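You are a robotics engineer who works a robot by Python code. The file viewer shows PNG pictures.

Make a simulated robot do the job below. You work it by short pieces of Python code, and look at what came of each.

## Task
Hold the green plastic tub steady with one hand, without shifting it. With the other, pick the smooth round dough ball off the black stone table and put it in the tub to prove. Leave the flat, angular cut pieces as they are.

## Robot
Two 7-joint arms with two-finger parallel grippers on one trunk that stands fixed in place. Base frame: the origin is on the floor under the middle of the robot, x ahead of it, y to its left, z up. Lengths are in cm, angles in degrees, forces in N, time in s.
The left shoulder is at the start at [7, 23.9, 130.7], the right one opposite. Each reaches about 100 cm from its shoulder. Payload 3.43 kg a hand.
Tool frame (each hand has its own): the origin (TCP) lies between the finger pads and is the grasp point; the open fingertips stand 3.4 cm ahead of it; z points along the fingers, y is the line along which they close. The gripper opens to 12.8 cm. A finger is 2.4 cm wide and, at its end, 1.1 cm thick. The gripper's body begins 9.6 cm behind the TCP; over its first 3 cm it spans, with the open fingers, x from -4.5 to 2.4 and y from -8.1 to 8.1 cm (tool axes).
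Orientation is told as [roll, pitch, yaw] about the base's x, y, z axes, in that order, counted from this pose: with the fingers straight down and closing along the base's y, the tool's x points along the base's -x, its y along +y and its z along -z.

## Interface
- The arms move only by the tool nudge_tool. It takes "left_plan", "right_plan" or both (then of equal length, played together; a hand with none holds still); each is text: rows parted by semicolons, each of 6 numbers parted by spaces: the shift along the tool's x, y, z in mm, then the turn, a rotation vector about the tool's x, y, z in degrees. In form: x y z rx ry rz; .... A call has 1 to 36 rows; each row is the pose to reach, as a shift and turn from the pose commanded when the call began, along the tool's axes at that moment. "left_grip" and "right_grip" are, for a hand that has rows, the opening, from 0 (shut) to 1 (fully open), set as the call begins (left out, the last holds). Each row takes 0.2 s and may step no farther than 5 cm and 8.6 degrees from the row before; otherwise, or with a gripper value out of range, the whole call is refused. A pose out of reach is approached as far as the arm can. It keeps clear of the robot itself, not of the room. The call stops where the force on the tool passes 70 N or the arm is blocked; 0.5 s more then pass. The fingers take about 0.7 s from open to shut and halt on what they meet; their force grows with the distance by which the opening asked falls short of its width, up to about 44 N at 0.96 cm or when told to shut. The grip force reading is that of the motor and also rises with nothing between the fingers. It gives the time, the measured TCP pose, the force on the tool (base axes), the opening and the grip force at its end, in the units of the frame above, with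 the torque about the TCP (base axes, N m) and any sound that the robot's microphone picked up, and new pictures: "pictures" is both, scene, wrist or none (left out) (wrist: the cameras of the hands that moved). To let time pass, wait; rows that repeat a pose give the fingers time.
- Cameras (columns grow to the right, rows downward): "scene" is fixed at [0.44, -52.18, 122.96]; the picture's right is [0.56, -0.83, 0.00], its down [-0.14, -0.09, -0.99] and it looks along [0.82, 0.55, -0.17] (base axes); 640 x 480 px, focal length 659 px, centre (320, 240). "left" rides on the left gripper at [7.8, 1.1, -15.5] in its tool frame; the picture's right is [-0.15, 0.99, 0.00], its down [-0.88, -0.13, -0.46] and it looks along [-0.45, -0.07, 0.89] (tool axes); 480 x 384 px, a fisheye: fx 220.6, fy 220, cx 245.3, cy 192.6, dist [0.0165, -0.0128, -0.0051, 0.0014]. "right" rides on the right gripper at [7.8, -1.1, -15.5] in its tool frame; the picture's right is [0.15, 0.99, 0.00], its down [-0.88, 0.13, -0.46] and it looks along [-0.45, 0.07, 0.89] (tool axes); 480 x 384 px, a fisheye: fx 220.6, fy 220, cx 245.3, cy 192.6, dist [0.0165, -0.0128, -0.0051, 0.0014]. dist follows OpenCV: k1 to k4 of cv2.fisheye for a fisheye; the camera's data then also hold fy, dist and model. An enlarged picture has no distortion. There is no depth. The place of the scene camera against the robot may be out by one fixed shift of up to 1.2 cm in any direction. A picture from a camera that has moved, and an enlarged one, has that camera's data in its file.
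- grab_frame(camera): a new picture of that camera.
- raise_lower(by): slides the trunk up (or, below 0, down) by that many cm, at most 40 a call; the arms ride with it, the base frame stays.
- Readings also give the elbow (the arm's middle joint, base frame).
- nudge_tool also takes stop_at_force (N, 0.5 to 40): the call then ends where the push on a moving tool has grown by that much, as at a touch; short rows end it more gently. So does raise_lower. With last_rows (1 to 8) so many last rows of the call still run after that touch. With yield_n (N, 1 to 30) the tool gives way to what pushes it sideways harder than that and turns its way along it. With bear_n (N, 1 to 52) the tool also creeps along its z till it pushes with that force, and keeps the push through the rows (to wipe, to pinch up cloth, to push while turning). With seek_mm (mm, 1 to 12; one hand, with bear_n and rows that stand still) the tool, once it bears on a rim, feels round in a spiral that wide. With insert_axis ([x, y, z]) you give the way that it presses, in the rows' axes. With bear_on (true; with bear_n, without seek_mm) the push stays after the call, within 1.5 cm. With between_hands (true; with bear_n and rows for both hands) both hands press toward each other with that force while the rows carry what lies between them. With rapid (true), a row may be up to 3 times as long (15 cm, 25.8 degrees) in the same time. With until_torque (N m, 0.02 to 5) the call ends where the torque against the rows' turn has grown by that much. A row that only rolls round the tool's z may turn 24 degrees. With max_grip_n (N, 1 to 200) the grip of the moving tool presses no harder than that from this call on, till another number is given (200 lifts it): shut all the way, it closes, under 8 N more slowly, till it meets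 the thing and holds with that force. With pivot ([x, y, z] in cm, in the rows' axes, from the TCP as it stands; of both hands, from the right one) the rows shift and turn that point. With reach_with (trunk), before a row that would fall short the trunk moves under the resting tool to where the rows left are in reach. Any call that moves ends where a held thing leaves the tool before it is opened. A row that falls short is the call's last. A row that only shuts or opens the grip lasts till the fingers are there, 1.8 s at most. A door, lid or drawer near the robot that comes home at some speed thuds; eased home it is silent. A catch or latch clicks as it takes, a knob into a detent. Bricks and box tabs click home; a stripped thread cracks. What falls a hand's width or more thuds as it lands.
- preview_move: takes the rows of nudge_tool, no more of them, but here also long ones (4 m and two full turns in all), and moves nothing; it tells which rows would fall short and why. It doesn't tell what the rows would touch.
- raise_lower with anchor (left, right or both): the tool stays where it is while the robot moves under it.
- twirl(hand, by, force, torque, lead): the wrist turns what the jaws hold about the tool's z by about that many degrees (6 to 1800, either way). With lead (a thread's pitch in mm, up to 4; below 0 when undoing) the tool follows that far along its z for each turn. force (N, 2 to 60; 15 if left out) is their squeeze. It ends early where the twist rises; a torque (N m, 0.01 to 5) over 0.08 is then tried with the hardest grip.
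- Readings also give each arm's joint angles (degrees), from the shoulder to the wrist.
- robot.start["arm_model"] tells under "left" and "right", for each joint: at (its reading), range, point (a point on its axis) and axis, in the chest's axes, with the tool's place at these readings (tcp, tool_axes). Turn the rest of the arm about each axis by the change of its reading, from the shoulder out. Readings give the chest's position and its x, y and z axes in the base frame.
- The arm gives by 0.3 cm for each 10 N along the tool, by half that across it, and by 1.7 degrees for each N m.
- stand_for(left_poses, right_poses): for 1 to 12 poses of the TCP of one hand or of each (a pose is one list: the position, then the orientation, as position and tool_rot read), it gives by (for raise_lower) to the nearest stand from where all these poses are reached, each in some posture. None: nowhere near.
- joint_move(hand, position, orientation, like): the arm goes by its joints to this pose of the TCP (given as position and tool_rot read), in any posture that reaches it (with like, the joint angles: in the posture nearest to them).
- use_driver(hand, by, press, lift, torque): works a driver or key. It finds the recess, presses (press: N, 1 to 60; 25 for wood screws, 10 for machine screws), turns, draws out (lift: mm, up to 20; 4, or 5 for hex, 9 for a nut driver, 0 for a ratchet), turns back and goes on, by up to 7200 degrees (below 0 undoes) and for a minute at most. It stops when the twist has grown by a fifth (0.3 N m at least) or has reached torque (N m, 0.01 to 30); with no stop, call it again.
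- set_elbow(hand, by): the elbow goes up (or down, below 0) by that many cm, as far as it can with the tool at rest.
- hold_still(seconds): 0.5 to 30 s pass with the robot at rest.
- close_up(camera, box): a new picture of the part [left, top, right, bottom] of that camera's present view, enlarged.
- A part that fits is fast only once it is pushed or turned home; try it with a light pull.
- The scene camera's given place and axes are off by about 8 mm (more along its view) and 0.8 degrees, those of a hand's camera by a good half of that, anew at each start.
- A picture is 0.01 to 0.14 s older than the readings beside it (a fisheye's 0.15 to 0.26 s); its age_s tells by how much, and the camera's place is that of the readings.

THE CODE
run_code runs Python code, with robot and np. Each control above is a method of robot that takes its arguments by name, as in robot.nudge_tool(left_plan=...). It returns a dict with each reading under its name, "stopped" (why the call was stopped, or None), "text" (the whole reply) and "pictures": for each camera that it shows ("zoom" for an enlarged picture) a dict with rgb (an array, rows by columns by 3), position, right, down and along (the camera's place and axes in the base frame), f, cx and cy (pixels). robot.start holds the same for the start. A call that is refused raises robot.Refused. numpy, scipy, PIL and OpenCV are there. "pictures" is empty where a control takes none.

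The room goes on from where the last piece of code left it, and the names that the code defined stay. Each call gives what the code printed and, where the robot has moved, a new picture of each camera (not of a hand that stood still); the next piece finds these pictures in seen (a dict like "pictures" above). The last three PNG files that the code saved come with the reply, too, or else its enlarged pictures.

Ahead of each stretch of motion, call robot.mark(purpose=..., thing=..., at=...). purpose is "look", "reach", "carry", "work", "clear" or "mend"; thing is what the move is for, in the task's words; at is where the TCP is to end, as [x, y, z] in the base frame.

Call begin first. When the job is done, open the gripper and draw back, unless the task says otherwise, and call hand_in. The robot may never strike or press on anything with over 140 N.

Request:
begin()

```text
The code runs in /workdir/runs/start0.
clock: 0.0
left_position: [70.11, 19.74, 127.15]
left_tool_rot: [0.0, 0.1, 0.1]
left_ft_force: [-0.9, -0.1, -0.3]
left_torque: [-0.01, 0.0, -0.02]
left_width: 12.81
left_gripper_force: 0.1
left_joint angles: [108.2, 27.9, -90.3, 72.4, -77.1, 102.5, -134.1]
left_elbow: [44.43, 41.11, 142.62]
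right_position: [49.6, -34.2, 128.5]
right_tool_rot: [0.1, 0.1, 0.0]
right_ft_force: [-0.3, -0.3, 0.2]
right_torque: [-0.02, -0.04, -0.04]
right_width: 12.83
right_gripper_force: 0.2
right_joint angles: [101.8, 58.0, -69.2, 112.8, -70.9, 115.2, -119.7]
right_elbow: [31.54, -58.95, 136.96]
trunk travel left (down, up): [-78.7, 15.3]
chest position: [0.54, -0.14, 130.56]
chest axes: [[1.0, 0.0, -0.0043], [0.0, 1.0, 0.0007], [0.0043, -0.0007, 1.0]]
at 0 s; pictures: scene, right, left
```

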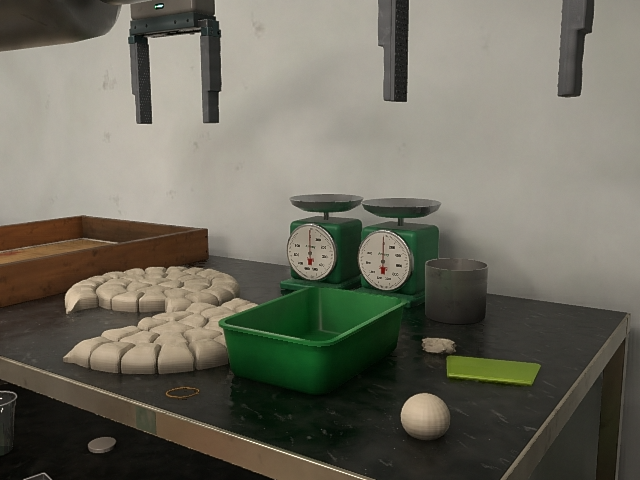

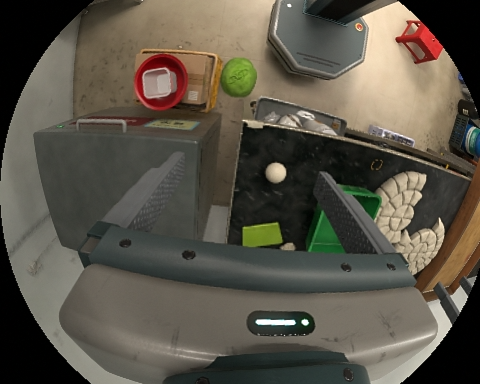

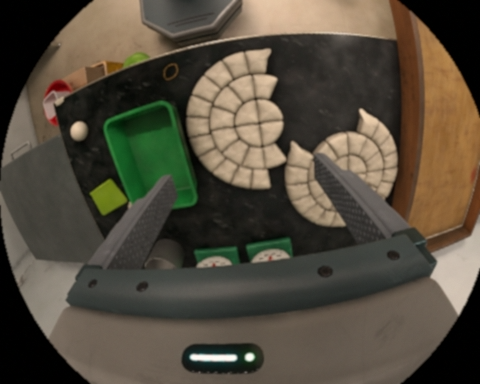

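```python
import cv2, pickle
from PIL import Image
S=robot.start
print(S.keys())
for k,p in S['pictures'].items():
    print(k,{a:(b if a!='rgb' else b.shape) for a,b in p.items()})
print(S['arm_model'])
z1=robot.close_up(camera='scene',box=[200,260,480,470]);
z2=robot.close_up(camera='left',box=[50,70,230,230]);
z3=robot.close_up(camera='right',box=[230,140,410,284]);
for z in (z1,z2,z3):
    print({a:(b if a!='rgb' else b.shape) for a,b in z['pictures']['zoom'].items()})
```

```text
dict_keys(['stopped', 'text', 'clock', 'left_position', 'left_tool_rot', 'left_ft_force', 'left_torque', 'left_width', 'left_gripper_force', 'left_joint angles', 'left_elbow', 'right_position', 'right_tool_rot', 'right_ft_force', 'right_torque', 'right_width', 'right_gripper_force', 'right_joint angles', 'right_elbow', 'trunk travel left (down, up)', 'chest position', 'chest axes', 'pictures', 'arm_model'])
scene {'position': array([  0.44, -52.18, 122.96]), 'right': array([ 0.5562, -0.831 ,  0.    ]), 'down': array([-0.1388, -0.0929, -0.986 ]), 'along': array([ 0.8194,  0.5484, -0.167 ]), 'f': 659.4, 'cx': 320.0, 'cy': 240.0, 'age_s': 0.078, 'rgb': (480, 640, 3)}
right {'position': array([ 41.88, -35.43, 143.93]), 'right': array([-0.1466,  0.9892,  0.0014]), 'down': array([0.8805, 0.1299, 0.456 ]), 'along': array([ 0.4509,  0.0681, -0.89  ]), 'f': 220.6, 'cx': 245.3, 'cy': 192.6, 'fy': 220.0, 'dist': array([ 0.0165, -0.0128, -0.0051,  0.0014]), 'model': 'fisheye', 'age_s': 0.212, 'rgb': (384, 480, 3)}
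left {'position': array([ 62.23,  20.95, 142.62]), 'right': array([1.452e-01, 9.894e-01, 3.000e-04]), 'down': array([ 0.8806, -0.1293,  0.456 ]), 'along': array([ 0.4511, -0.0659, -0.89  ]), 'f': 220.6, 'cx': 245.3, 'cy': 192.6, 'fy': 220.0, 'dist': array([ 0.0165, -0.0128, -0.0051,  0.0014]), 'model': 'fisheye', 'age_s': 0.219, 'rgb': (384, 480, 3)}
{'left': {'at': [108.19, 27.95, -90.25, 72.36, -77.11, 102.52, -134.12], 'range': [[-66.0, 170.0], [-23.0, 147.0], [-147.0, 147.0], [2.0, 144.0], [-164.0, 164.0], [-115.0, 115.0], [-172.0, 172.0]], 'point': [[6.44, 16.43, 0.05], [6.44, 24.04, 0.05], [17.21, 30.07, 3.63], [43.8, 41.25, 12.47], [53.28, 36.04, 15.59], [68.82, 20.03, 20.68], [68.86, 20.03, 15.18]], 'axis': [[0.0, -1.0, 0.0007], [-0.3162, 0.0007, 0.9487], [-0.8381, -0.4689, -0.2789], [0.3142, 0.0032, -0.9494], [-0.679, 0.6996, -0.2224], [0.7168, 0.6972, 0.0046], [-0.0074, 0.0009, 1.0]], 'slides': [False, False, False, False, False, False, False], 'tcp': [68.99, 20.01, -2.92], 'tool_axes': [[-1.0, -0.0015, -0.0074], [-0.0015, 1.0, -0.001], [0.0074, -0.0009, -1.0]]}, 'right': {'at': [101.82, 58.01, -69.25, 112.84, -70.94, 115.19, -119.7], 'range': [[-66.0, 170.0], [-23.0, 147.0], [-147.0, 147.0], [2.0, 144.0], [-164.0, 164.0], [-115.0, 115.0], [-172.0, 172.0]], 'point': [[6.44, -16.23, 0.08], [6.44, -23.85, 0.08], [13.1, -34.75, 1.51], [30.92, -58.56, 6.52], [38.17, -52.02, 12.12], [48.37, -34.03, 21.93], [48.41, -34.03, 16.43]], 'axis': [[0.0, -1.0, 0.0007], [0.209, -0.0007, -0.9779], [0.518, -0.8481, 0.1113], [-0.4893, -0.187, 0.8518], [0.4456, 0.786, 0.4285], [-0.8684, 0.4959, -0.0066], [0.0074, -0.0004, -1.0]], 'slides': [False, False, False, False, False, False, False], 'tcp': [48.54, -34.04, -1.67], 'tool_axes': [[-1.0, 0.0005, -0.0074], [0.0006, 1.0, -0.0004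], [0.0074, -0.0004, -1.0]]}}
{'position': array([  0.44, -52.18, 122.96]), 'right': array([ 0.5562, -0.831 ,  0.    ]), 'down': array([-0.1388, -0.0929, -0.986 ]), 'along': array([ 0.8194,  0.5484, -0.167 ]), 'f': 1507.2, 'cx': 274.3, 'cy': -45.7, 'age_s': 0.078, 'rgb': (480, 640, 3)}
{'position': array([ 62.23,  20.95, 142.62]), 'right': array([1.452e-01, 9.894e-01, 3.000e-04]), 'down': array([ 0.8806, -0.1293,  0.456 ]), 'along': array([ 0.4511, -0.0659, -0.89  ]), 'f': 343.1, 'cx': 503.9, 'cy': 357.9, 'age_s': 0.219, 'rgb': (480, 480, 3)}
{'position': array([ 41.88, -35.43, 143.93]), 'right': array([-0.1466,  0.9892,  0.0014]), 'down': array([0.8805, 0.1299, 0.456 ]), 'along': array([ 0.4509,  0.0681, -0.89  ]), 'f': 448.4, 'cx': 32.9, 'cy': 183.2, 'age_s': 0.212, 'rgb': (480, 480, 3)}
at 0 s; pictures: 002_zoom.png, 003_zoom.png, 004_zoom.png
```

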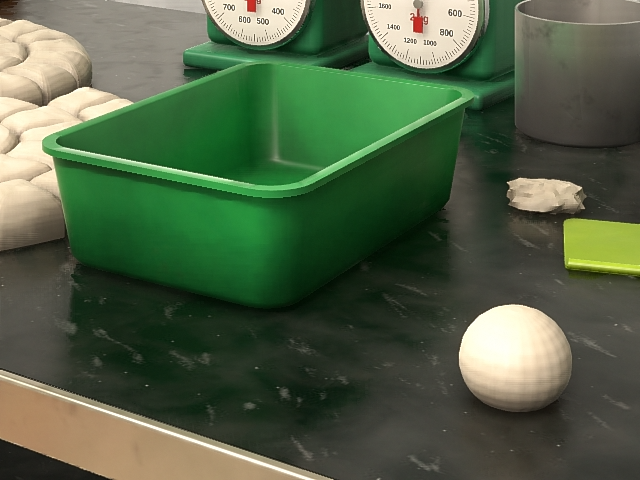

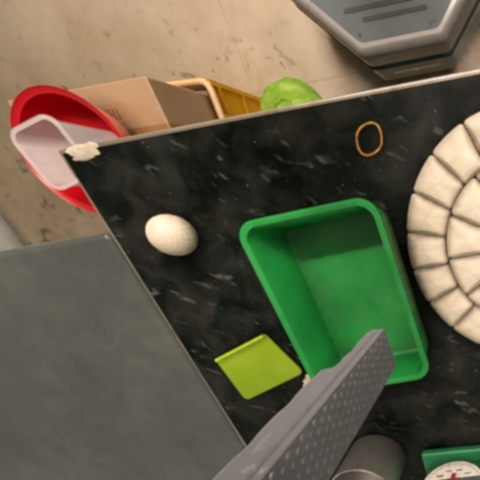

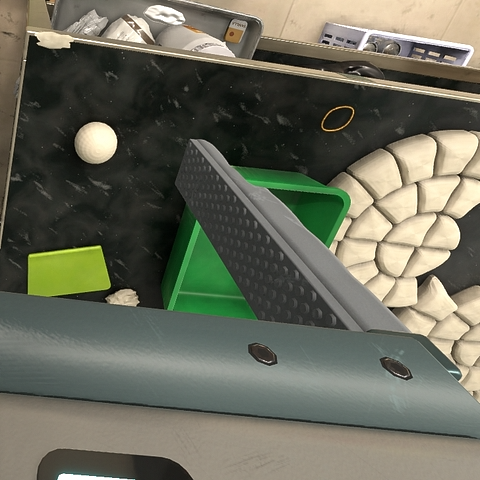

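```python
def ray(p,u,v):
    if p.get('model')=='fisheye':
        K=np.array([[p['f'],0,p['cx']],[0,p['fy'],p['cy']],[0,0,1]])
        x,y=cv2.fisheye.undistortPoints(np.array([[[u,v]]],float),K,np.array(p['dist']))[0,0]
    else:
        x=(u-p['cx'])/p['f'];y=(v-p['cy'])/p['f']
    d=p['right']*x+p['down']*y+p['along']
    return np.array(p['position']),d/np.linalg.norm(d)
def tri(*rs):
    A=np.zeros((3,3));b=np.zeros(3)
    for o,d in rs:
        M=np.eye(3)-np.outer(d,d);A+=M;b+=M@o
    X=np.linalg.solve(A,b)
    return X.round(2),[round(float(np.linalg.norm(np.cross(X-o,d))),2) for o,d in rs]
def onz(r,z):
    o,d=r;return (o+d*(z-o[2])/d[2]).round(2)
def proj(p,X):
    X=np.array(X,float)-p['position'];c=np.array([X@p['right'],X@p['down'],X@p['along']])
    if p.get('model')=='fisheye':
        K=np.array([[p['f'],0,p['cx']],[0,p['fy'],p['cy']],[0,0,1]])
        return cv2.fisheye.distortPoints(np.array([[c[:2]/c[2]]]),K,np.array(p['dist']))[0,0]
    return np.array([p['f']*c[0]/c[2]+p['cx'],p['f']*c[1]/c[2]+p['cy']])
a,b,c=[z['pictures']['zoom'] for z in (z1,z2,z3)]
print('ball',tri(ray(a,515.5,358),ray(b,171.5,234.5),ray(c,96,142.5)))
print('ball LR',tri(ray(b,171.5,234.5),ray(c,96,142.5)))
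sc=S['pictures']['scene']
print('band',tri(ray(sc,182,392),ray(b,369.5,138.5),ray(c,338,118.5)), tri(ray(b,369.5,138.5),ray(c,338,118.5)))
print('tub nearleft',tri(ray(a,44,142),ray(b,373,201),ray(c,349,194)))
print('tub near right',tri(ray(a,290,188),ray(b,243,224)))
print('tub far left',tri(ray(a,255,62),ray(b,426,377)))
print('scraper',tri(ray(b,215,358),ray(c,28,254)),tri(ray(b,264,334),ray(c,102,246),ray(a,566,268)))
z4=robot.close_up(camera='left',box=[95,90,215,220]);
z5=robot.close_up(camera='scene',box=[380,370,480,460]);
z6=robot.close_up(camera='scene',box=[190,270,350,400]);
```

```text
ball (array([ 61.51, -24.85,  92.84]), [0.1, 0.5, 0.42])
ball LR (array([ 61.52, -24.84,  92.97]), [0.46, 0.46])
band (array([54.65,  4.67, 90.93]), [0.18, 0.19, 0.33]) (array([54.59,  4.74, 90.72]), [0.24, 0.24])
tub nearleft (array([61.78,  5.07, 97.82]), [0.43, 0.26, 0.49])
tub near right (array([ 62.31, -11.38,  98.1 ]), [0.34, 0.34])
tub far left (array([85.82,  6.05, 98.07]), [0.55, 0.55])
scraper (array([ 80.68, -30.53,  91.2 ]), [0.56, 0.56]) (array([ 77.77, -20.41,  91.06]), [0.63, 0.58, 0.16])
at 0 s; pictures: 005_zoom.png, 006_zoom.png, 007_zoom.png
```

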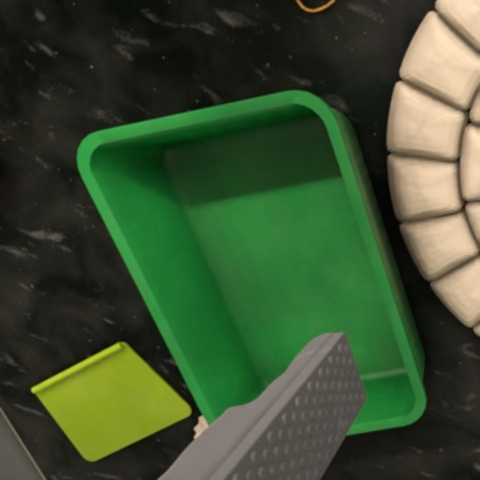

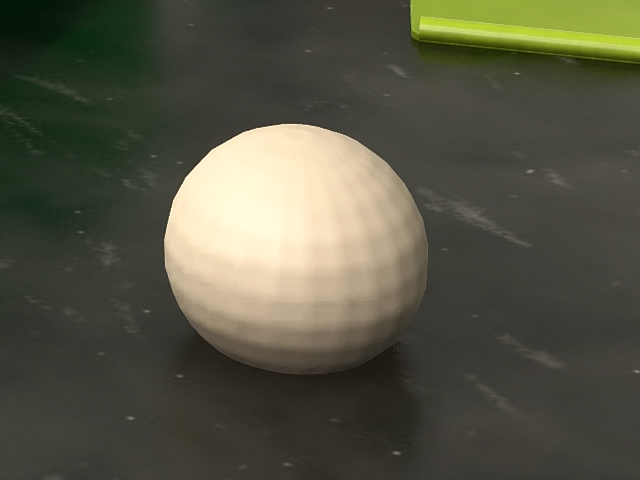

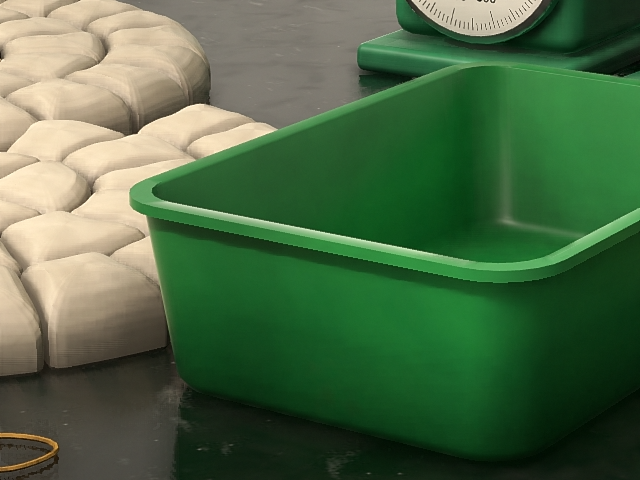

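```python
d,e,f_=[z['pictures']['zoom'] for z in (z4,z5,z6)]
def ortho(p,z,x0=50,x1=95,y0=-32,y1=18,s=16):
    xs=np.arange(x1,x0,-1/s);ys=np.arange(y1,y0,-1/s)
    X,Y=np.meshgrid(xs,ys,indexing='ij')
    P=np.stack([X,Y,np.full_like(X,z)],-1)-p['position']
    cc=np.stack([P@p['right'],P@p['down'],P@p['along']],-1)
    n=cc[...,:2]/cc[...,2:]
    if p.get('model')=='fisheye':
        K=np.array([[p['f'],0,p['cx']],[0,p['fy'],p['cy']],[0,0,1]])
        uv=cv2.fisheye.distortPoints(n.reshape(1,-1,2),K,np.array(p['dist'])).reshape(n.shape)
    else: uv=n*p['f']+[p['cx'],p['cy']]
    im=cv2.remap(np.ascontiguousarray(p['rgb']),uv[...,0].astype('f4'),uv[...,1].astype('f4'),cv2.INTER_LINEAR)
    for x in range(int(np.ceil(x0/5)*5),int(x1)+1,5):
        r=int((x1-x)*s);cv2.line(im,(0,r),(im.shape[1],r),(90,90,200),1);cv2.putText(im,str(x),(2,r-2),0,.45,(255,255,0),1)
    for y in range(int(np.ceil(y0/5)*5),int(y1)+1,5):
        r=int((y1-y)*s);cv2.line(im,(r,0),(r,im.shape[0]),(90,90,200),1);cv2.putText(im,str(y),(r+2,12),0,.45,(255,255,0),1)
    return im
Image.fromarray(ortho(d,98.2)).save('o1.png');Image.fromarray(ortho(a,98.2)).save('o2.png');Image.fromarray(ortho(c,98.2)).save('o3.png')
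r1=ray(e,164.5,250)[1];r2=ray(e,428,250)[1];r3=ray(e,296,124)[1];r4=ray(e,296,374)[1]
D=np.linalg.norm(np.array([61.5,-24.85,92.84])-e['position'])
print(D*np.arccos(r1@r2),D*np.arccos(r3@r4))
```

```text
5.18299827244241 4.811686472412997
at 0 s; pictures: o1.png, o2.png, o3.png
```

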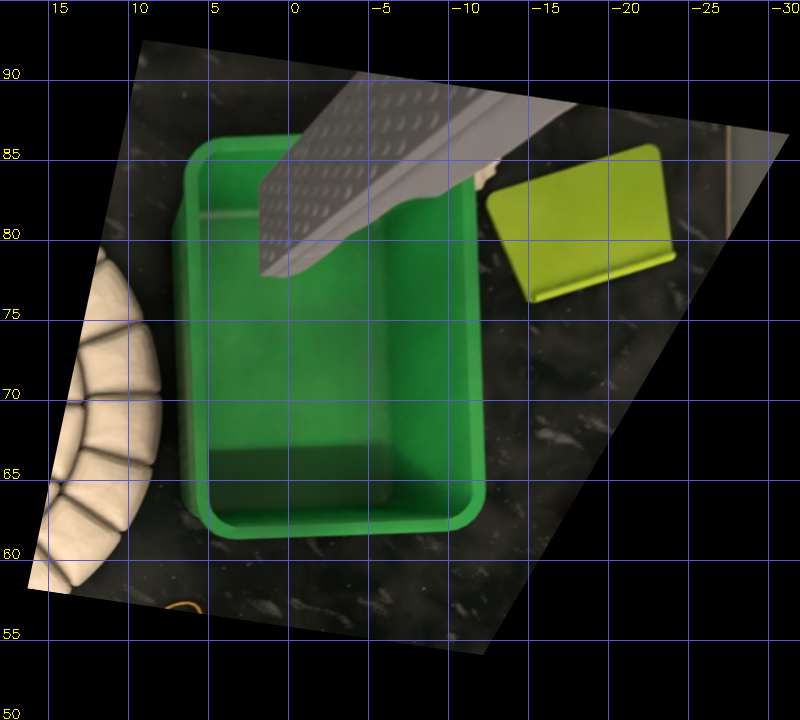

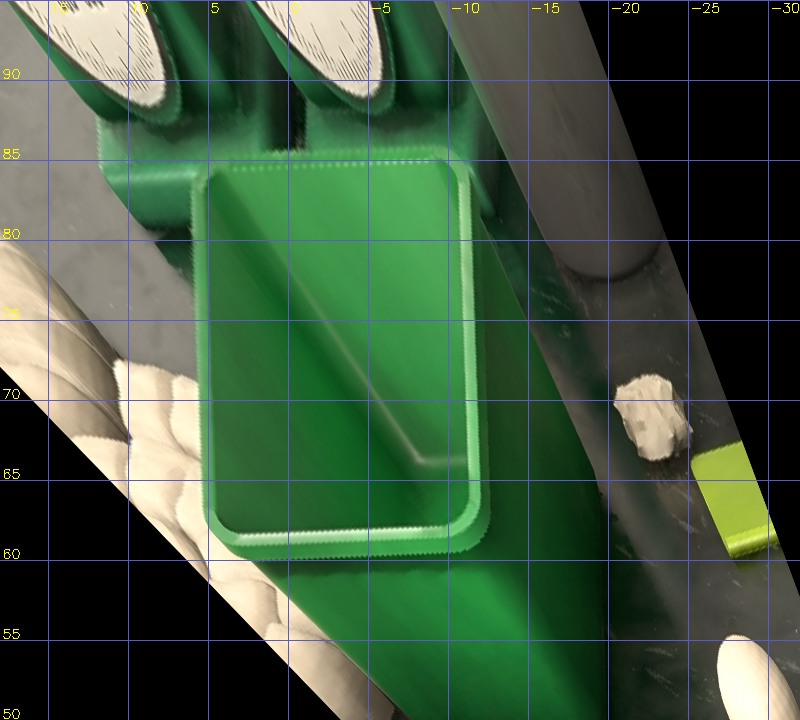

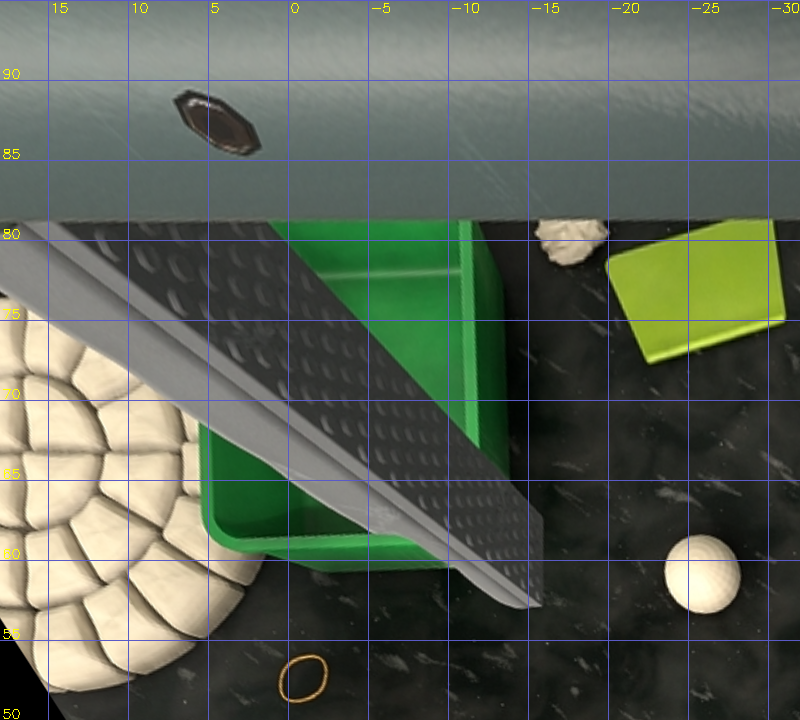

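```python
from scipy.spatial.transform import Rotation as Rot, Slerp
R0=np.diag([-1.,1,-1])
def RR(rpy): return Rot.from_euler('xyz',rpy,degrees=True).as_matrix()@R0
def rpy(R): return Rot.from_matrix(R@R0).as_euler('xyz',degrees=True)
def row(p0,Ra,p,R):
    return np.r_[Ra.T@(np.array(p)-p0)*10,Rot.from_matrix(Ra.T@R).as_rotvec(degrees=True)]
def txt(rows): return '; '.join(' '.join('%.2f'%v for v in r) for r in rows)
# wall draft from silhouettes
for p,A,B in ((f_,(148,220),(176,368)),(a,(465,110),(450,195))):
    n=np.cross(ray(p,*A)[1],ray(p,*B)[1]);n/=np.linalg.norm(n);print('draft',np.degrees(np.arcsin(n[2])))
# dough height
g=onz(ray(f_,48,368),90.5);print(g)
o,dd=ray(f_,25,270);t=(g[0]+1-o[0])/dd[0];print(o+t*dd)
print('dough edge',[onz(ray(d,*q),92.5) for q in((398,85),(388,150),(400,220),(430,283))])
print('tub bottom',[onz(ray(f_,*q),90.5) for q in((190,388),(300,422),(450,458),(560,445),(635,398))])
RL=Rot.from_euler('z',2,degrees=True).as_matrix()@Rot.from_euler('x',-5,degrees=True).as_matrix()@Rot.from_euler('y',-35,degrees=True).as_matrix()@R0
print(RL.round(3),rpy(RL))
pL0=np.array(S['left_position']);RL0=RR(S['left_tool_rot']);pR0=np.array(S['right_position']);RR0=RR(S['right_tool_rot'])
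gL=np.array([66.5,5.3,98.9])
print(robot.preview_move(left_plan=txt([row(pL0,RL0,gL+[-2,.6,7],RL),row(pL0,RL0,gL,RL)]))['text'])
for yaw in (0,25,45,90):
    Rr=RR([0,0,yaw])
    print(yaw,robot.preview_move(right_plan=txt([row(pR0,RR0,q,Rr) for q in ([61.5,-24.9,103],[61.5,-24.9,94.4],[63,-22,106],[76,-4,106],[76,-4,94.7])]))['text'])
```

```text
draft -8.792004727678146
draft 8.39766742808828
[62.3   9.52 90.5 ]
[63.3        11.54205886 93.61717114]
dough edge [array([62.03,  8.88, 92.5 ]), array([66.18,  6.99, 92.5 ]), array([71.34,  6.51, 92.5 ]), array([76.67,  7.6 , 92.5 ])]
tub bottom [array([63.7 ,  3.83, 90.5 ]), array([63.39, -1.48, 90.5 ]), array([63.71, -7.63, 90.5 ]), array([ 66.7, -10.1,  90.5]), array([ 71.81, -10.02,  90.5 ])]
[[-0.817 -0.035  0.576]
 [-0.079  0.996 -0.051]
 [-0.571 -0.087 -0.816]] [ -6.09630459 -34.8474773    5.4922646 ]
every row is in reach
0 every row is in reach
25 every row is in reach
45 right hand would fall short: row 4, 5 (row 4: joint 7 at its end (1 is at the shoulder); short by 5.7 cm and 1.0 degrees; another posture of the arm reaches the last pose; with reach_with the robot looks for a place from which the rows are in reach)
90 right hand would fall short: row 1, 2, 3, 4, 5 (row 1: joint 7 at its end (1 is at the shoulder); short by 12.6 cm and 39.0 degrees; another posture of the arm reaches the last pose; with reach_with the robot looks for a place from which the rows are in reach)
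at 0 s; pictures: scene
```

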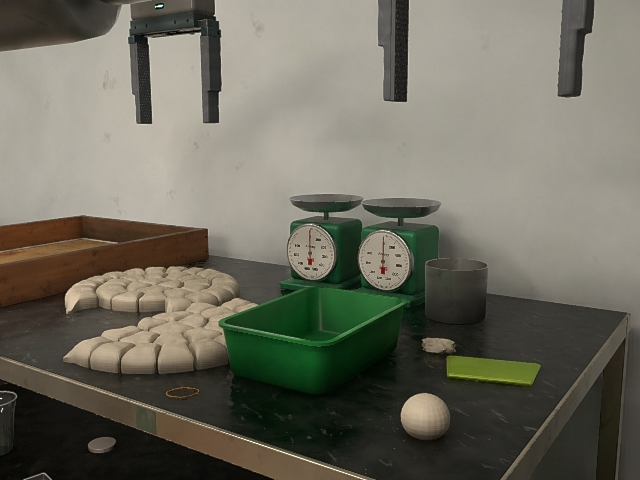

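```python
cmd={'left':(pL0.copy(),RL0.copy()),'right':(pR0.copy(),RR0.copy())}
from math import comb
def plan(hand,ctrl,R1,n):
    p0,Ra=cmd[hand];P=np.array([p0]+list(ctrl),float);m=len(P)-1
    u=np.linspace(0,1,400);C=sum(comb(m,i)*(u**i*(1-u)**(m-i))[:,None]*P[i] for i in range(m+1))
    L=np.r_[0,np.cumsum(np.linalg.norm(np.diff(C,axis=0),axis=1))]
    sl=Slerp([0,1],Rot.from_matrix([Ra,R1]));rows=[];pts=[]
    for k in range(1,n+1):
        s=.5-.5*np.cos(np.pi*k/n)
        p=np.array([np.interp(s*L[-1],L,C[:,j]) for j in range(3)]);pts.append(p)
        rows.append(row(p0,Ra,p,sl(min(s,1)).as_matrix()))
    return rows,np.array(pts)
def go(hand,ctrl,R1,n,grip=None,**kw):
    rows,pts=plan(hand,ctrl,R1,n)
    kw[hand+'_plan']=txt(rows)
    if grip is not None: kw[hand+'_grip']=grip
    r=robot.nudge_tool(**kw)
    cmd[hand]=(pts[-1],R1) if not r['stopped'] else (np.array(r[hand+'_position']),RR(r[hand+'_tool_rot']))
    print(r['text']);return r
RL=Rot.from_euler('z',2,degrees=True).as_matrix()@Rot.from_euler('x',-6,degrees=True).as_matrix()@Rot.from_euler('y',-35,degrees=True).as_matrix()@R0
gL=np.array([66.5,5.35,98.9])
pre=gL-6.5*RL[:,2];print(pre)
robot.mark(purpose='reach',thing='green plastic tub',at=pre.round(2).tolist())
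r=go('left',[pre+[-1,1.5,7],pre],RL,12,grip=0.3)
```

```text
[ 62.75460063   5.7761076  104.19532018]
clock: 3.7
left_position: [62.37, 5.83, 104.33]
left_tool_rot: [-7.5, -34.8, 6.1]
left_ft_force: [-0.9, -0.1, -0.7]
left_torque: [0.01, 0.01, 0.01]
left_width: 3.83
left_gripper_force: 0.1
left_joint angles: [89.8, 27.3, -101.4, 119.1, -132.1, 79.4, -77.1]
left_elbow: [46.67, 40.41, 129.68]
right_position: [49.62, -34.23, 128.47]
right_tool_rot: [0.1, 0.1, 0.0]
right_ft_force: [-0.5, -0.5, 0.4]
right_torque: [0.03, -0.02, 0.03]
right_width: 12.83
right_gripper_force: 0.1
right_joint angles: [101.7, 58.0, -69.3, 112.7, -71.0, 115.2, -119.8]
right_elbow: [31.59, -58.59, 136.96]
left joints allow a turn about the tool's z of: [130.0, -300.0]
trunk travel left (down, up): [-78.7, 15.3]
chest position: [0.5, -0.17, 130.56]
chest axes: [[1.0, 0.0, -0.004], [0.0, 1.0, 0.001], [0.004, -0.001, 1.0]]
at 4 s; pictures: scene, left
```

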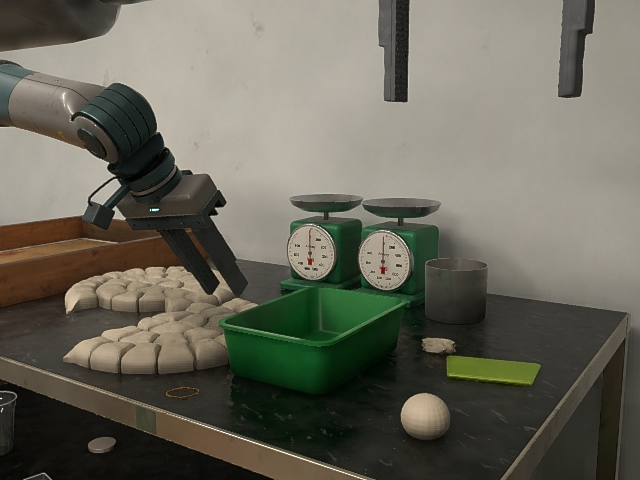

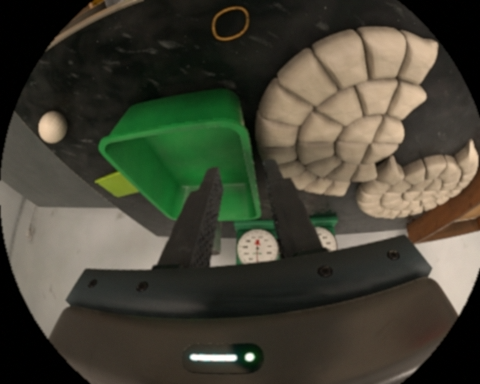

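```python
g1=robot.close_up(camera='left',box=[185,105,305,225])['pictures']['zoom']
g2=robot.close_up(camera='scene',box=[180,250,300,340])['pictures']['zoom']
pl=np.array(r['left_position']);Rl=RR(r['left_tool_rot'])
for sx in(1,-1):
  for sy in (1,-1):
    X=pl+Rl@np.array([1.2*sx,1.915*sy,3.4]);print(sx,sy,proj(g1,X).round(1),proj(g2,X).round(1))
Image.fromarray(g1['rgb']).resize((960,960),Image.LANCZOS).save('g1.png');Image.fromarray(g2['rgb']).save('g2.png')
Image.fromarray(ortho(g1,98.2,58,90,-5,13,28)).save('o1.png')
print(g1['position'])
```

```text
1 1 [311.4 230.5] [164.6 255.5]
1 -1 [155.1 252.6] [283.  260.2]
-1 1 [321.6 320.2] [210.4 185.8]
-1 -1 [173.1 340.1] [327.8 188.7]
[ 47.19   7.36 112.4 ]
at 4 s; pictures: g1.png, g2.png, o1.png
```

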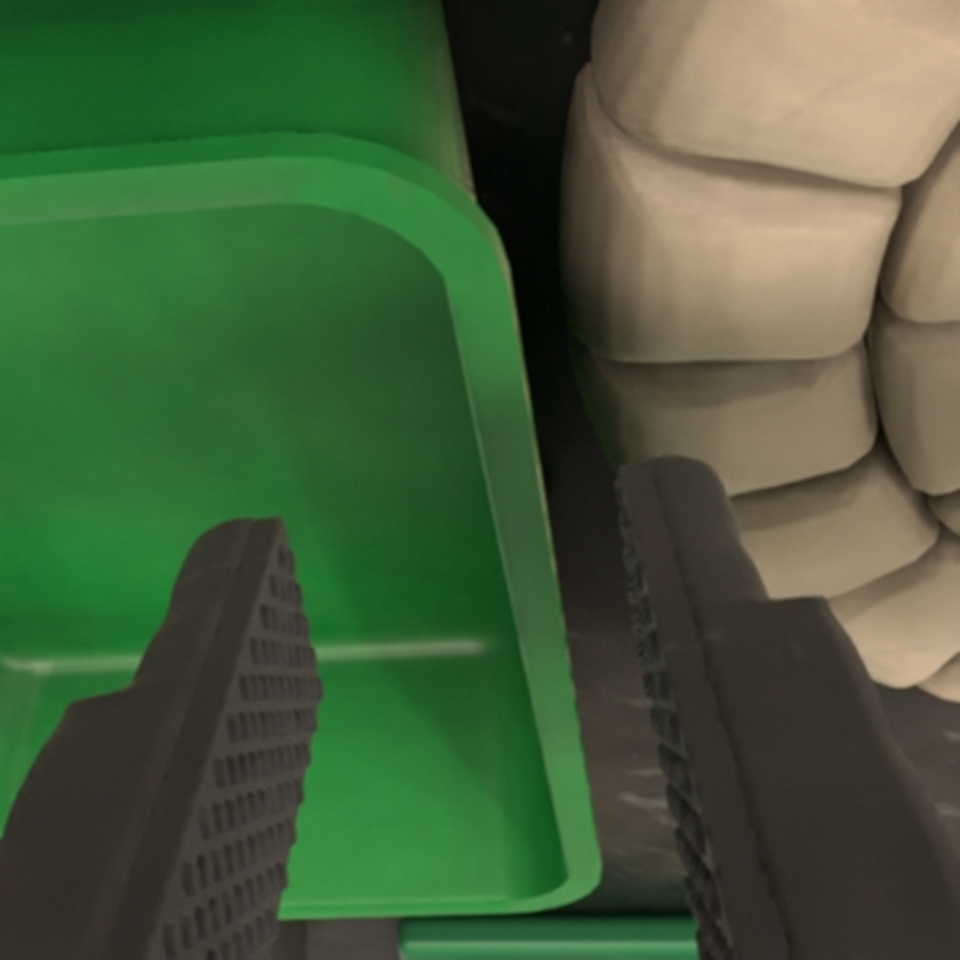

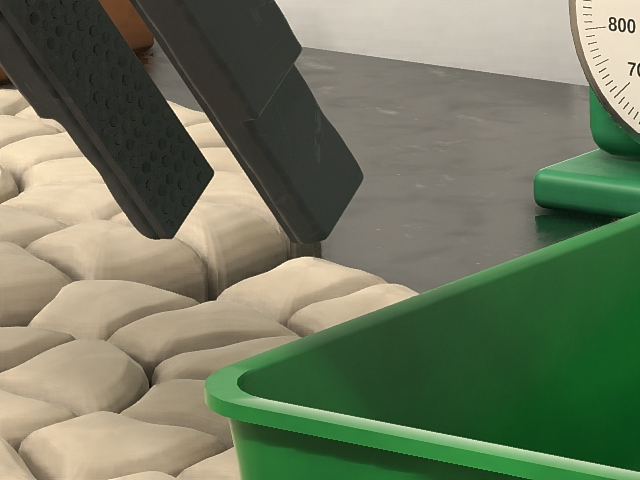

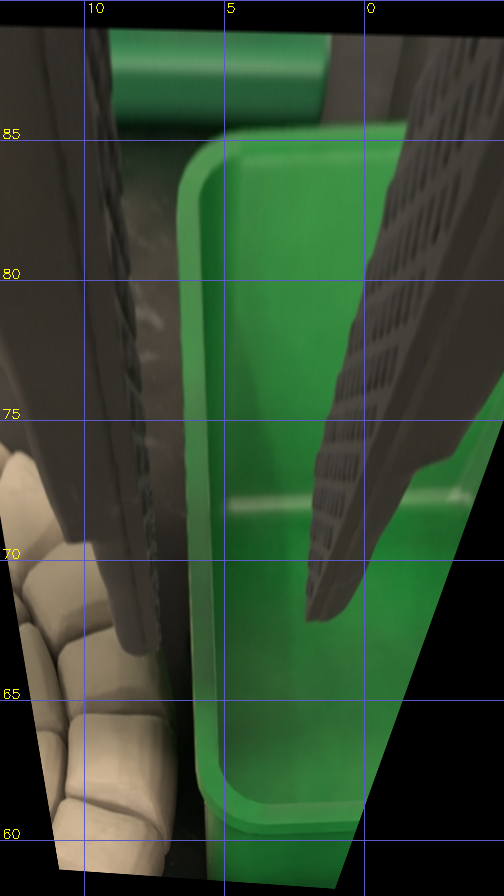

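```python
def corr_rot(p,obs,pred):
    B=np.array([p['right'],p['down'],p['along']])
    u=B@ray(p,*obs)[1];v=B@ray(p,*pred)[1];return Rot.from_rotvec(np.cross(u,v)).as_matrix()
def fix(p,C):
    B=np.array([p['right'],p['down'],p['along']]).T@C
    q=dict(p);q['right'],q['down'],q['along']=B.T;return q
CL=corr_rot(g1,(451/2,492.5/2),(466.5/2,483/2));CS=corr_rot(g2,(192,207),(187.5,220.6))
G1,G2,Dd,Aa=fix(g1,CL),fix(g2,CS),fix(d,CL),fix(a,CS)
for z in (97.6,97.9,98.2):
    print('z',z)
    print(' G1 inner',[onz(ray(G1,u/2,v/2),z)[:2] for u,v in((446,290),(475,420),(520,630),(566,860))],'outer',[onz(ray(G1,u/2,v/2),z)[:2] for u,v in((509,280),(534,420),(565,630),(600,850))],'near',onz(ray(G1,100,104.5),z)[:2])
    print(' D inner',[onz(ray(Dd,u,v),z)[:2] for u,v in((326,127),(413,398))],'outer',[onz(ray(Dd,u,v),z)[:2] for u,v in((338,122),(426,398))],'near',onz(ray(Dd,270,107),z)[:2])
    print(' G2 inner',[onz(ray(G2,u,v),z)[:2] for u,v in((245,371),(630,220))],'near',onz(ray(G2,300,403),z)[:2])
print(tri(ray(Aa,515.5,358),ray(fix(b,CL),171.5,234.5),ray(c,96,142.5),ray(fix(seen['left'],CL),52.5,127.5)))
print(tri(ray(fix(sc,CS),182,392),ray(fix(b,CL),369.5,138.5),ray(c,338,118.5),ray(fix(seen['left'],CL),230.5,23.5)))
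```

```text
z 97.6
 G1 inner [array([63.41,  5.35]), array([66.15,  5.5 ]), array([72.19,  5.8 ]), array([82.86,  6.25])] outer [array([63.27,  6.18]), array([66.2 ,  6.36]), array([72.23,  6.59]), array([82.29,  7.05])] near [61.78  2.45]
 D inner [array([63.64,  5.25]), array([84.1 ,  5.87])] outer [array([63.46,  6.12]), array([84.25,  6.89])] near [61.96  2.04]
 G2 inner [array([63.62,  5.26]), array([81.32,  6.2 ])] near [62.36  2.36]
z 97.9
 G1 inner [array([63.08,  5.39]), array([65.77,  5.54]), array([71.68,  5.83]), array([82.14,  6.27])] outer [array([62.95,  6.21]), array([65.82,  6.38]), array([71.72,  6.61]), array([81.58,  7.06])] near [61.49  2.55]
 D inner [array([63.63,  5.35]), array([83.96,  5.97])] outer [array([63.45,  6.22]), array([84.11,  6.99])] near [61.96  2.17]
 G2 inner [array([62.88,  4.58]), array([80.37,  5.51])] near [61.63  1.72]
z 98.2
 G1 inner [array([62.75,  5.43]), array([65.39,  5.57]), array([71.17,  5.86]), array([81.41,  6.29])] outer [array([62.62,  6.23]), array([65.43,  6.4 ]), array([71.21,  6.63]), array([80.87,  7.07])] near [61.19  2.65]
 D inner [array([63.62,  5.46]), array([83.81,  6.07])] outer [array([63.44,  6.32]), array([83.96,  7.08])] near [61.96  2.29]
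 G2 inner [array([62.13,  3.9 ]), array([79.41,  4.81])] near [60.89  1.07]
(array([ 61.56, -24.68,  92.35]), [0.06, 0.3, 0.28, 0.08])
(array([54.53,  4.98, 90.48]), [0.37, 0.15, 0.11, 0.27])
at 4 s; pictures: none, as the robot has not moved
```

```python
cmd['left']=(pl,Rl)
RL=Rot.from_euler('z',2.4,degrees=True).as_matrix()@Rot.from_euler('x',-6,degrees=True).as_matrix()@Rot.from_euler('y',-35,degrees=True).as_matrix()@R0
gL=np.array([66.2,5.97,98.5])
robot.mark(purpose='reach',thing='green plastic tub',at=gL.tolist())
r=go('left',[gL],RL,6)
g3=robot.close_up(camera='left',box=[185,125,305,245])['pictures']['zoom']
g4=robot.close_up(camera='scene',box=[190,270,310,360])['pictures']['zoom']
```

```text
clock: 5.3
left_position: [66.46, 6.11, 98.31]
left_tool_rot: [-7.2, -34.7, 6.6]
left_ft_force: [-0.1, 0.4, -0.2]
left_torque: [0.01, 0.02, -0.02]
left_width: 3.83
left_gripper_force: 0.0
left_joint angles: [84.7, 26.1, -103.7, 109.7, -136.9, 72.9, -80.4]
left_elbow: [46.68, 40.11, 126.24]
right_position: [49.62, -34.23, 128.47]
right_tool_rot: [0.1, 0.1, 0.0]
right_ft_force: [0.2, -0.4, -0.3]
right_torque: [0.0, 0.05, 0.05]
right_width: 12.83
right_gripper_force: 0.0
right_joint angles: [101.8, 58.0, -69.2, 112.7, -71.0, 115.2, -119.8]
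right_elbow: [31.59, -58.59, 136.96]
left joints allow a turn about the tool's z of: [120.0, -300.0]
trunk travel left (down, up): [-78.7, 15.3]
chest position: [0.52, -0.17, 130.56]
chest axes: [[1.0, 0.0, -0.0041], [0.0, 1.0, 0.001], [0.0041, -0.001, 1.0]]
at 5 s; pictures: scene, left, 019_zoom.png, 020_zoom.png
```

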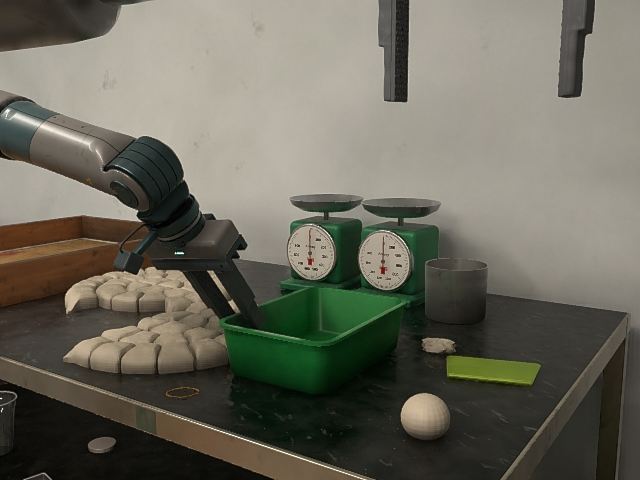

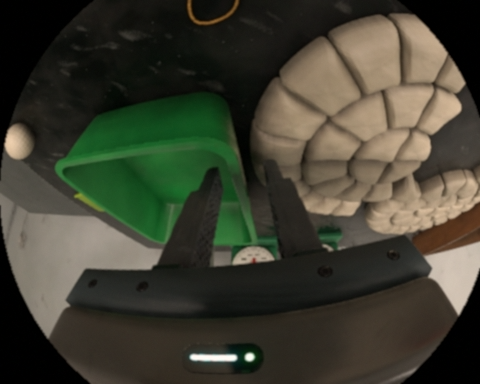

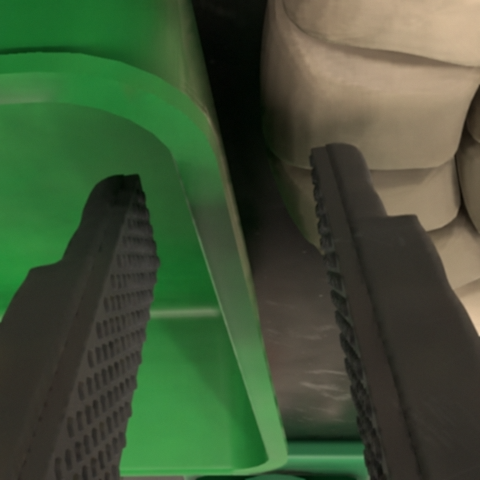

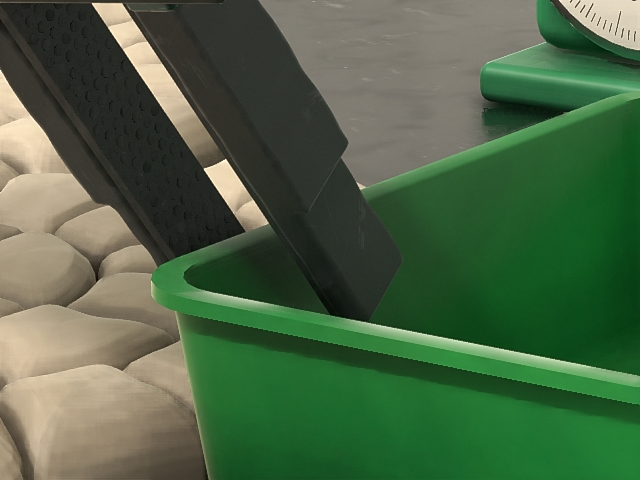

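```python
pl=np.array(r['left_position']);Rl=RR(r['left_tool_rot']);G3=fix(g3,CL)
for q in ((175,160),(217,160),(205,262),(243,262),(266,445),(286,445)):
    X=onz(ray(G3,*q),97.6);print(q,X,(Rl.T@(X-pl)).round(2))
```

```text
(175, 160) [63.44  5.2  97.6 ] [ 2.96 -0.7  -1.1 ]
(217, 160) [63.48  5.96 97.6 ] [ 2.85  0.05 -1.13]
(205, 262) [67.32  5.32 97.6 ] [-0.22 -0.75  1.12]
(243, 262) [67.36  6.17 97.6 ] [-0.34  0.09  1.09]
(266, 445) [81.62  6.04 97.6 ] [-11.97  -0.65   9.31]
(286, 445) [81.64  6.78 97.6 ] [-12.06   0.08   9.27]
at 5 s; pictures: none, as the robot has not moved
```

```python
robot.mark(purpose='reach',thing='green plastic tub',at=(pl-0.28*Rl[:,1]).round(2).tolist())
r=robot.nudge_tool(left_plan='0 -2.8 0 0 0 0',left_grip=0.15,max_grip_n=12);print(r['left_position'],r['left_width'],r['left_ft_force'])
robot.mark(purpose='work',thing='green plastic tub',at=list(r['left_position']))
r=robot.nudge_tool(left_plan='0 0 0 0 0 0',left_grip=0,max_grip_n=12);print(r['text'])
g5=robot.close_up(camera='left',box=[185,125,305,245])['pictures']['zoom']
g6=robot.close_up(camera='scene',box=[200,260,480,470])['pictures']['zoom']
```

```text
[66.57, 5.88, 98.54] 2.02 [-0.2, 0.9, -0.3]
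clock: 8.1
left_position: [66.52, 5.86, 98.5]
left_tool_rot: [-7.2, -34.8, 6.7]
left_ft_force: [0.9, -0.8, -0.4]
left_mean force: [0.04, -0.05, -0.13]
left_torque: [-0.05, -0.03, 0.02]
left_width: 0.25
left_gripper_force: 23.9
left_joint angles: [84.7, 25.6, -103.6, 109.6, -136.9, 73.3, -80.1]
left_elbow: [46.59, 39.57, 126.23]
right_position: [49.63, -34.23, 128.46]
right_tool_rot: [0.1, 0.1, 0.0]
right_ft_force: [-0.2, -0.5, 0.9]
right_mean force: [0.0, -0.07, 0.21]
right_torque: [-0.02, -0.03, 0.02]
right_width: 12.83
right_gripper_force: 0.2
right_joint angles: [101.7, 58.0, -69.2, 112.7, -71.0, 115.2, -119.8]
right_elbow: [31.59, -58.59, 136.96]
left joints allow a turn about the tool's z of: [120.0, -300.0]
trunk travel left (down, up): [-78.7, 15.3]
chest position: [0.52, -0.18, 130.56]
chest axes: [[1.0, 0.0, -0.0041], [0.0, 1.0, 0.0011], [0.0041, -0.0011, 1.0]]
at 8 s; pictures: scene, left, 024_zoom.png, 025_zoom.png
```

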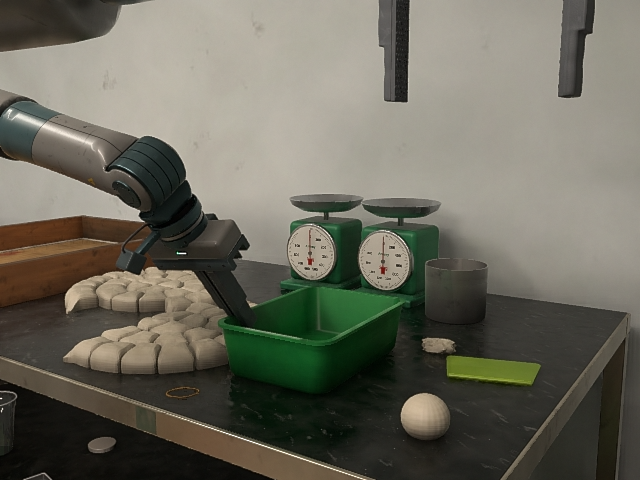

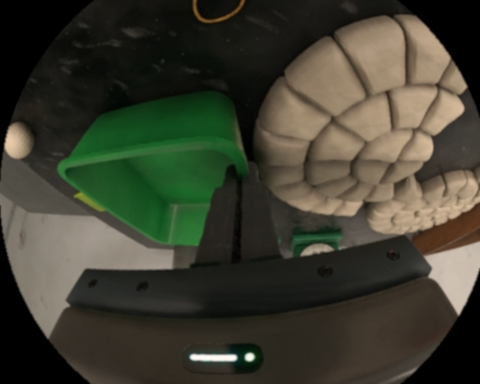

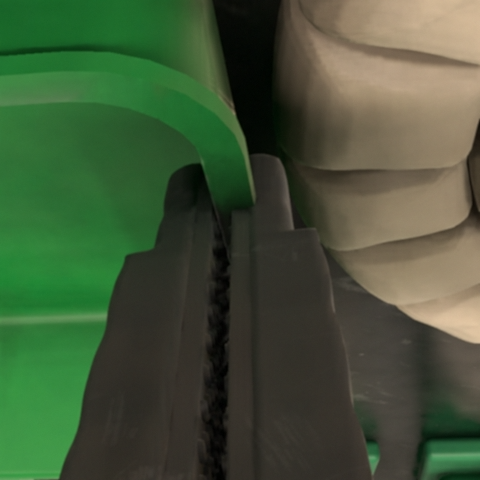

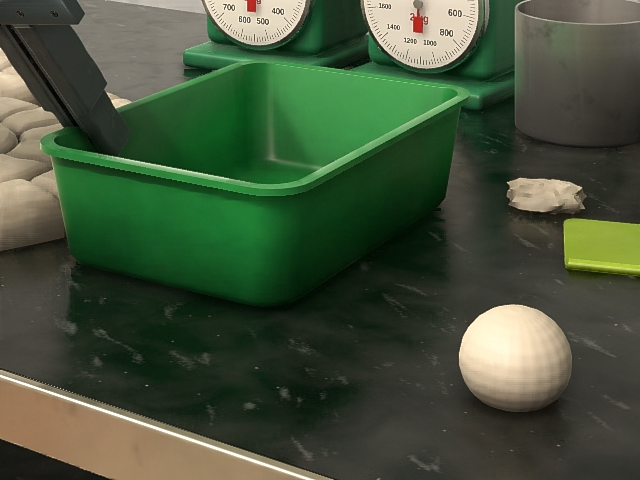

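```python
cmd['left']=(np.array(r['left_position']),RR(r['left_tool_rot']))
cmd['right']=(np.array(r['right_position']),RR(r['right_tool_rot']))
Rr=RR([0,0,15]);pre=np.array([61.55,-24.7,101.0])
robot.mark(purpose='reach',thing='smooth round dough ball',at=pre.tolist())
r=go('right',[pre+[0,0,12],pre],Rr,13,grip=0.62)
h1=robot.close_up(camera='right',box=[165,70,325,230])['pictures']['zoom']
h2=robot.close_up(camera='scene',box=[340,310,520,445])['pictures']['zoom']
```

```text
clock: 11.8
left_position: [66.44, 5.92, 98.44]
left_tool_rot: [-7.3, -34.8, 6.7]
left_ft_force: [0.1, -0.3, 0.0]
left_torque: [-0.07, -0.06, -0.05]
left_width: 0.25
left_gripper_force: 24.5
left_joint angles: [84.7, 25.7, -103.6, 109.7, -136.8, 73.4, -80.0]
left_elbow: [46.59, 39.57, 126.23]
right_position: [61.42, -24.77, 101.24]
right_tool_rot: [0.1, 0.1, 14.6]
right_ft_force: [0.1, 0.3, 0.1]
right_torque: [-0.03, -0.01, 0.01]
right_width: 7.95
right_gripper_force: 0.0
right_joint angles: [85.3, 43.7, -91.8, 101.0, -94.4, 85.6, -137.2]
right_elbow: [40.15, -50.83, 127.74]
right joints allow a turn about the tool's z of: [310.0, -30.0]
trunk travel left (down, up): [-78.7, 15.3]
chest position: [0.57, -0.12, 130.52]
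chest axes: [[1.0, 0.0, -0.0045], [0.0, 1.0, 0.0007], [0.0045, -0.0007, 1.0]]
at 12 s; pictures: scene, right, 028_zoom.png, 029_zoom.png
```

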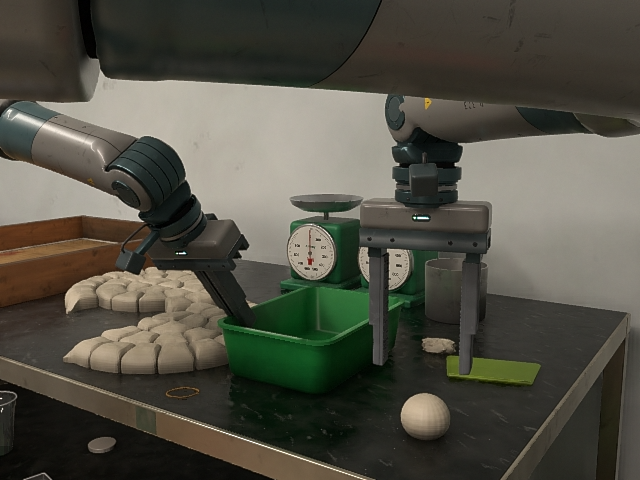

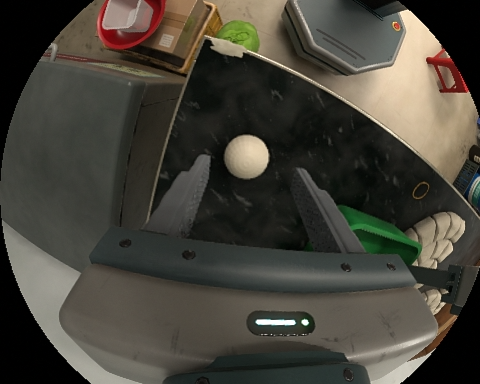

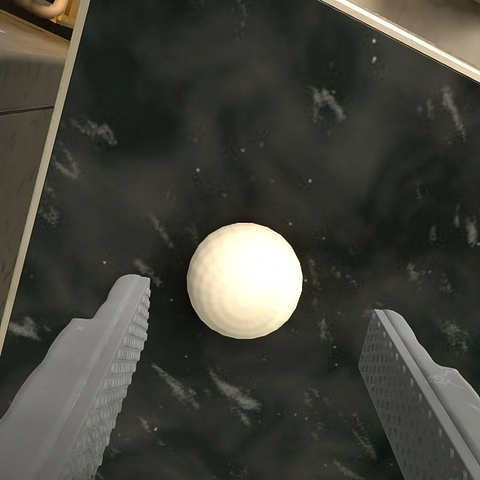

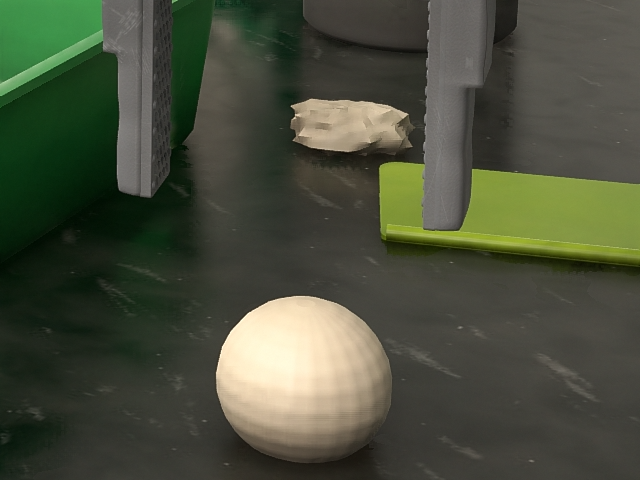

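```python
pr=np.array(r['right_position']);Rm=RR(r['right_tool_rot'])
T=[pr+Rm@np.array([1.2,3.975*sy,3.4]) for sy in (1,-1)]
print([proj(h1,X).round(1) for X in T],[proj(h2,X).round(1) for X in T])
CR=corr_rot(h1,((374+150)/2,(309+277)/2),np.mean([proj(h1,X) for X in T],0))
CS2=corr_rot(h2,((152+424)/2,(197+230)/2),np.mean([proj(h2,X) for X in T],0))
print(tri(ray(h1,244.5,281),ray(h2,304,379)),tri(ray(fix(h1,CR),244.5,281),ray(fix(h2,CS2),304,379)))
```

```text
[array([355. , 316.8]), array([129.6, 285.3])] [array([165. , 214.9]), array([437.6, 248.6])]
(array([ 61.06, -24.83,  92.94]), [0.16, 0.16]) (array([ 61.9 , -25.17,  92.08]), [0.08, 0.08])
at 12 s; pictures: none, as the robot has not moved
```

```python
gR=np.array([61.8,-25.1,94.05])
cmd['right']=((pr+cmd['right'][0])/2,Rr)
robot.mark(purpose='reach',thing='smooth round dough ball',at=gR.tolist())
r=go('right',[gR+[0,0,2],gR],Rr,6,grip=0.55)
if not r['stopped'] and np.linalg.norm(r['right_ft_force'])<3:
    r=robot.nudge_tool(right_plan='0 0 0 0 0 0',right_grip=0,max_grip_n=5);print(r['text'])
h3=robot.close_up(camera='scene',box=[340,330,520,465])['pictures']['zoom']
```

```text
clock: 13.5
left_position: [66.44, 5.92, 98.44]
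left_tool_rot: [-7.3, -34.8, 6.7]
left_ft_force: [-1.3, 0.1, 0.3]
left_torque: [-0.07, -0.05, -0.05]
left_width: 0.25
left_gripper_force: 24.3
left_joint angles: [84.7, 25.7, -103.6, 109.7, -136.9, 73.4, -80.0]
left_elbow: [46.59, 39.57, 126.23]
right_position: [61.83, -24.89, 94.12]
right_tool_rot: [0.1, 0.2, 15.1]
right_ft_force: [0.4, -0.2, -0.5]
right_torque: [0.0, 0.02, 0.0]
right_width: 7.07
right_gripper_force: 0.0
right_joint angles: [79.4, 42.5, -93.6, 97.4, -99.3, 80.3, -139.2]
right_elbow: [40.25, -50.43, 124.22]
right joints allow a turn about the tool's z of: [320.0, -30.0]
trunk travel left (down, up): [-78.7, 15.3]
chest position: [0.57, -0.12, 130.52]
chest axes: [[1.0, 0.0, -0.0045], [0.0, 1.0, 0.0006], [0.0045, -0.0006, 1.0]]
clock: 16.4
left_position: [66.44, 5.92, 98.44]
left_tool_rot: [-7.3, -34.8, 6.7]
left_ft_force: [-0.3, 0.0, -0.1]
left_mean force: [-0.03, -0.21, -0.1]
left_torque: [-0.08, -0.06, -0.03]
left_width: 0.25
left_gripper_force: 24.1
left_joint angles: [84.7, 25.7, -103.6, 109.7, -136.8, 73.4, -80.0]
left_elbow: [46.59, 39.57, 126.23]
right_position: [61.77, -24.98, 94.05]
right_tool_rot: [0.1, -0.1, 15.2]
right_ft_force: [-0.1, 0.3, 0.2]
right_mean force: [0.0, -0.26, 0.26]
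right_torque: [0.01, -0.01, 0.0]
right_width: 3.55
right_gripper_force: 4.5
right_joint angles: [79.3, 42.7, -93.6, 97.7, -99.5, 80.1, -139.2]
right_elbow: [40.18, -50.44, 124.2]
right joints allow a turn about the tool's z of: [320.0, -30.0]
trunk travel left (down, up): [-78.7, 15.3]
chest position: [0.57, -0.12, 130.52]
chest axes: [[1.0, 0.0, -0.0045], [0.0, 1.0, 0.0006], [0.0045, -0.0006, 1.0]]
at 16 s; pictures: scene, right, 033_zoom.png
```

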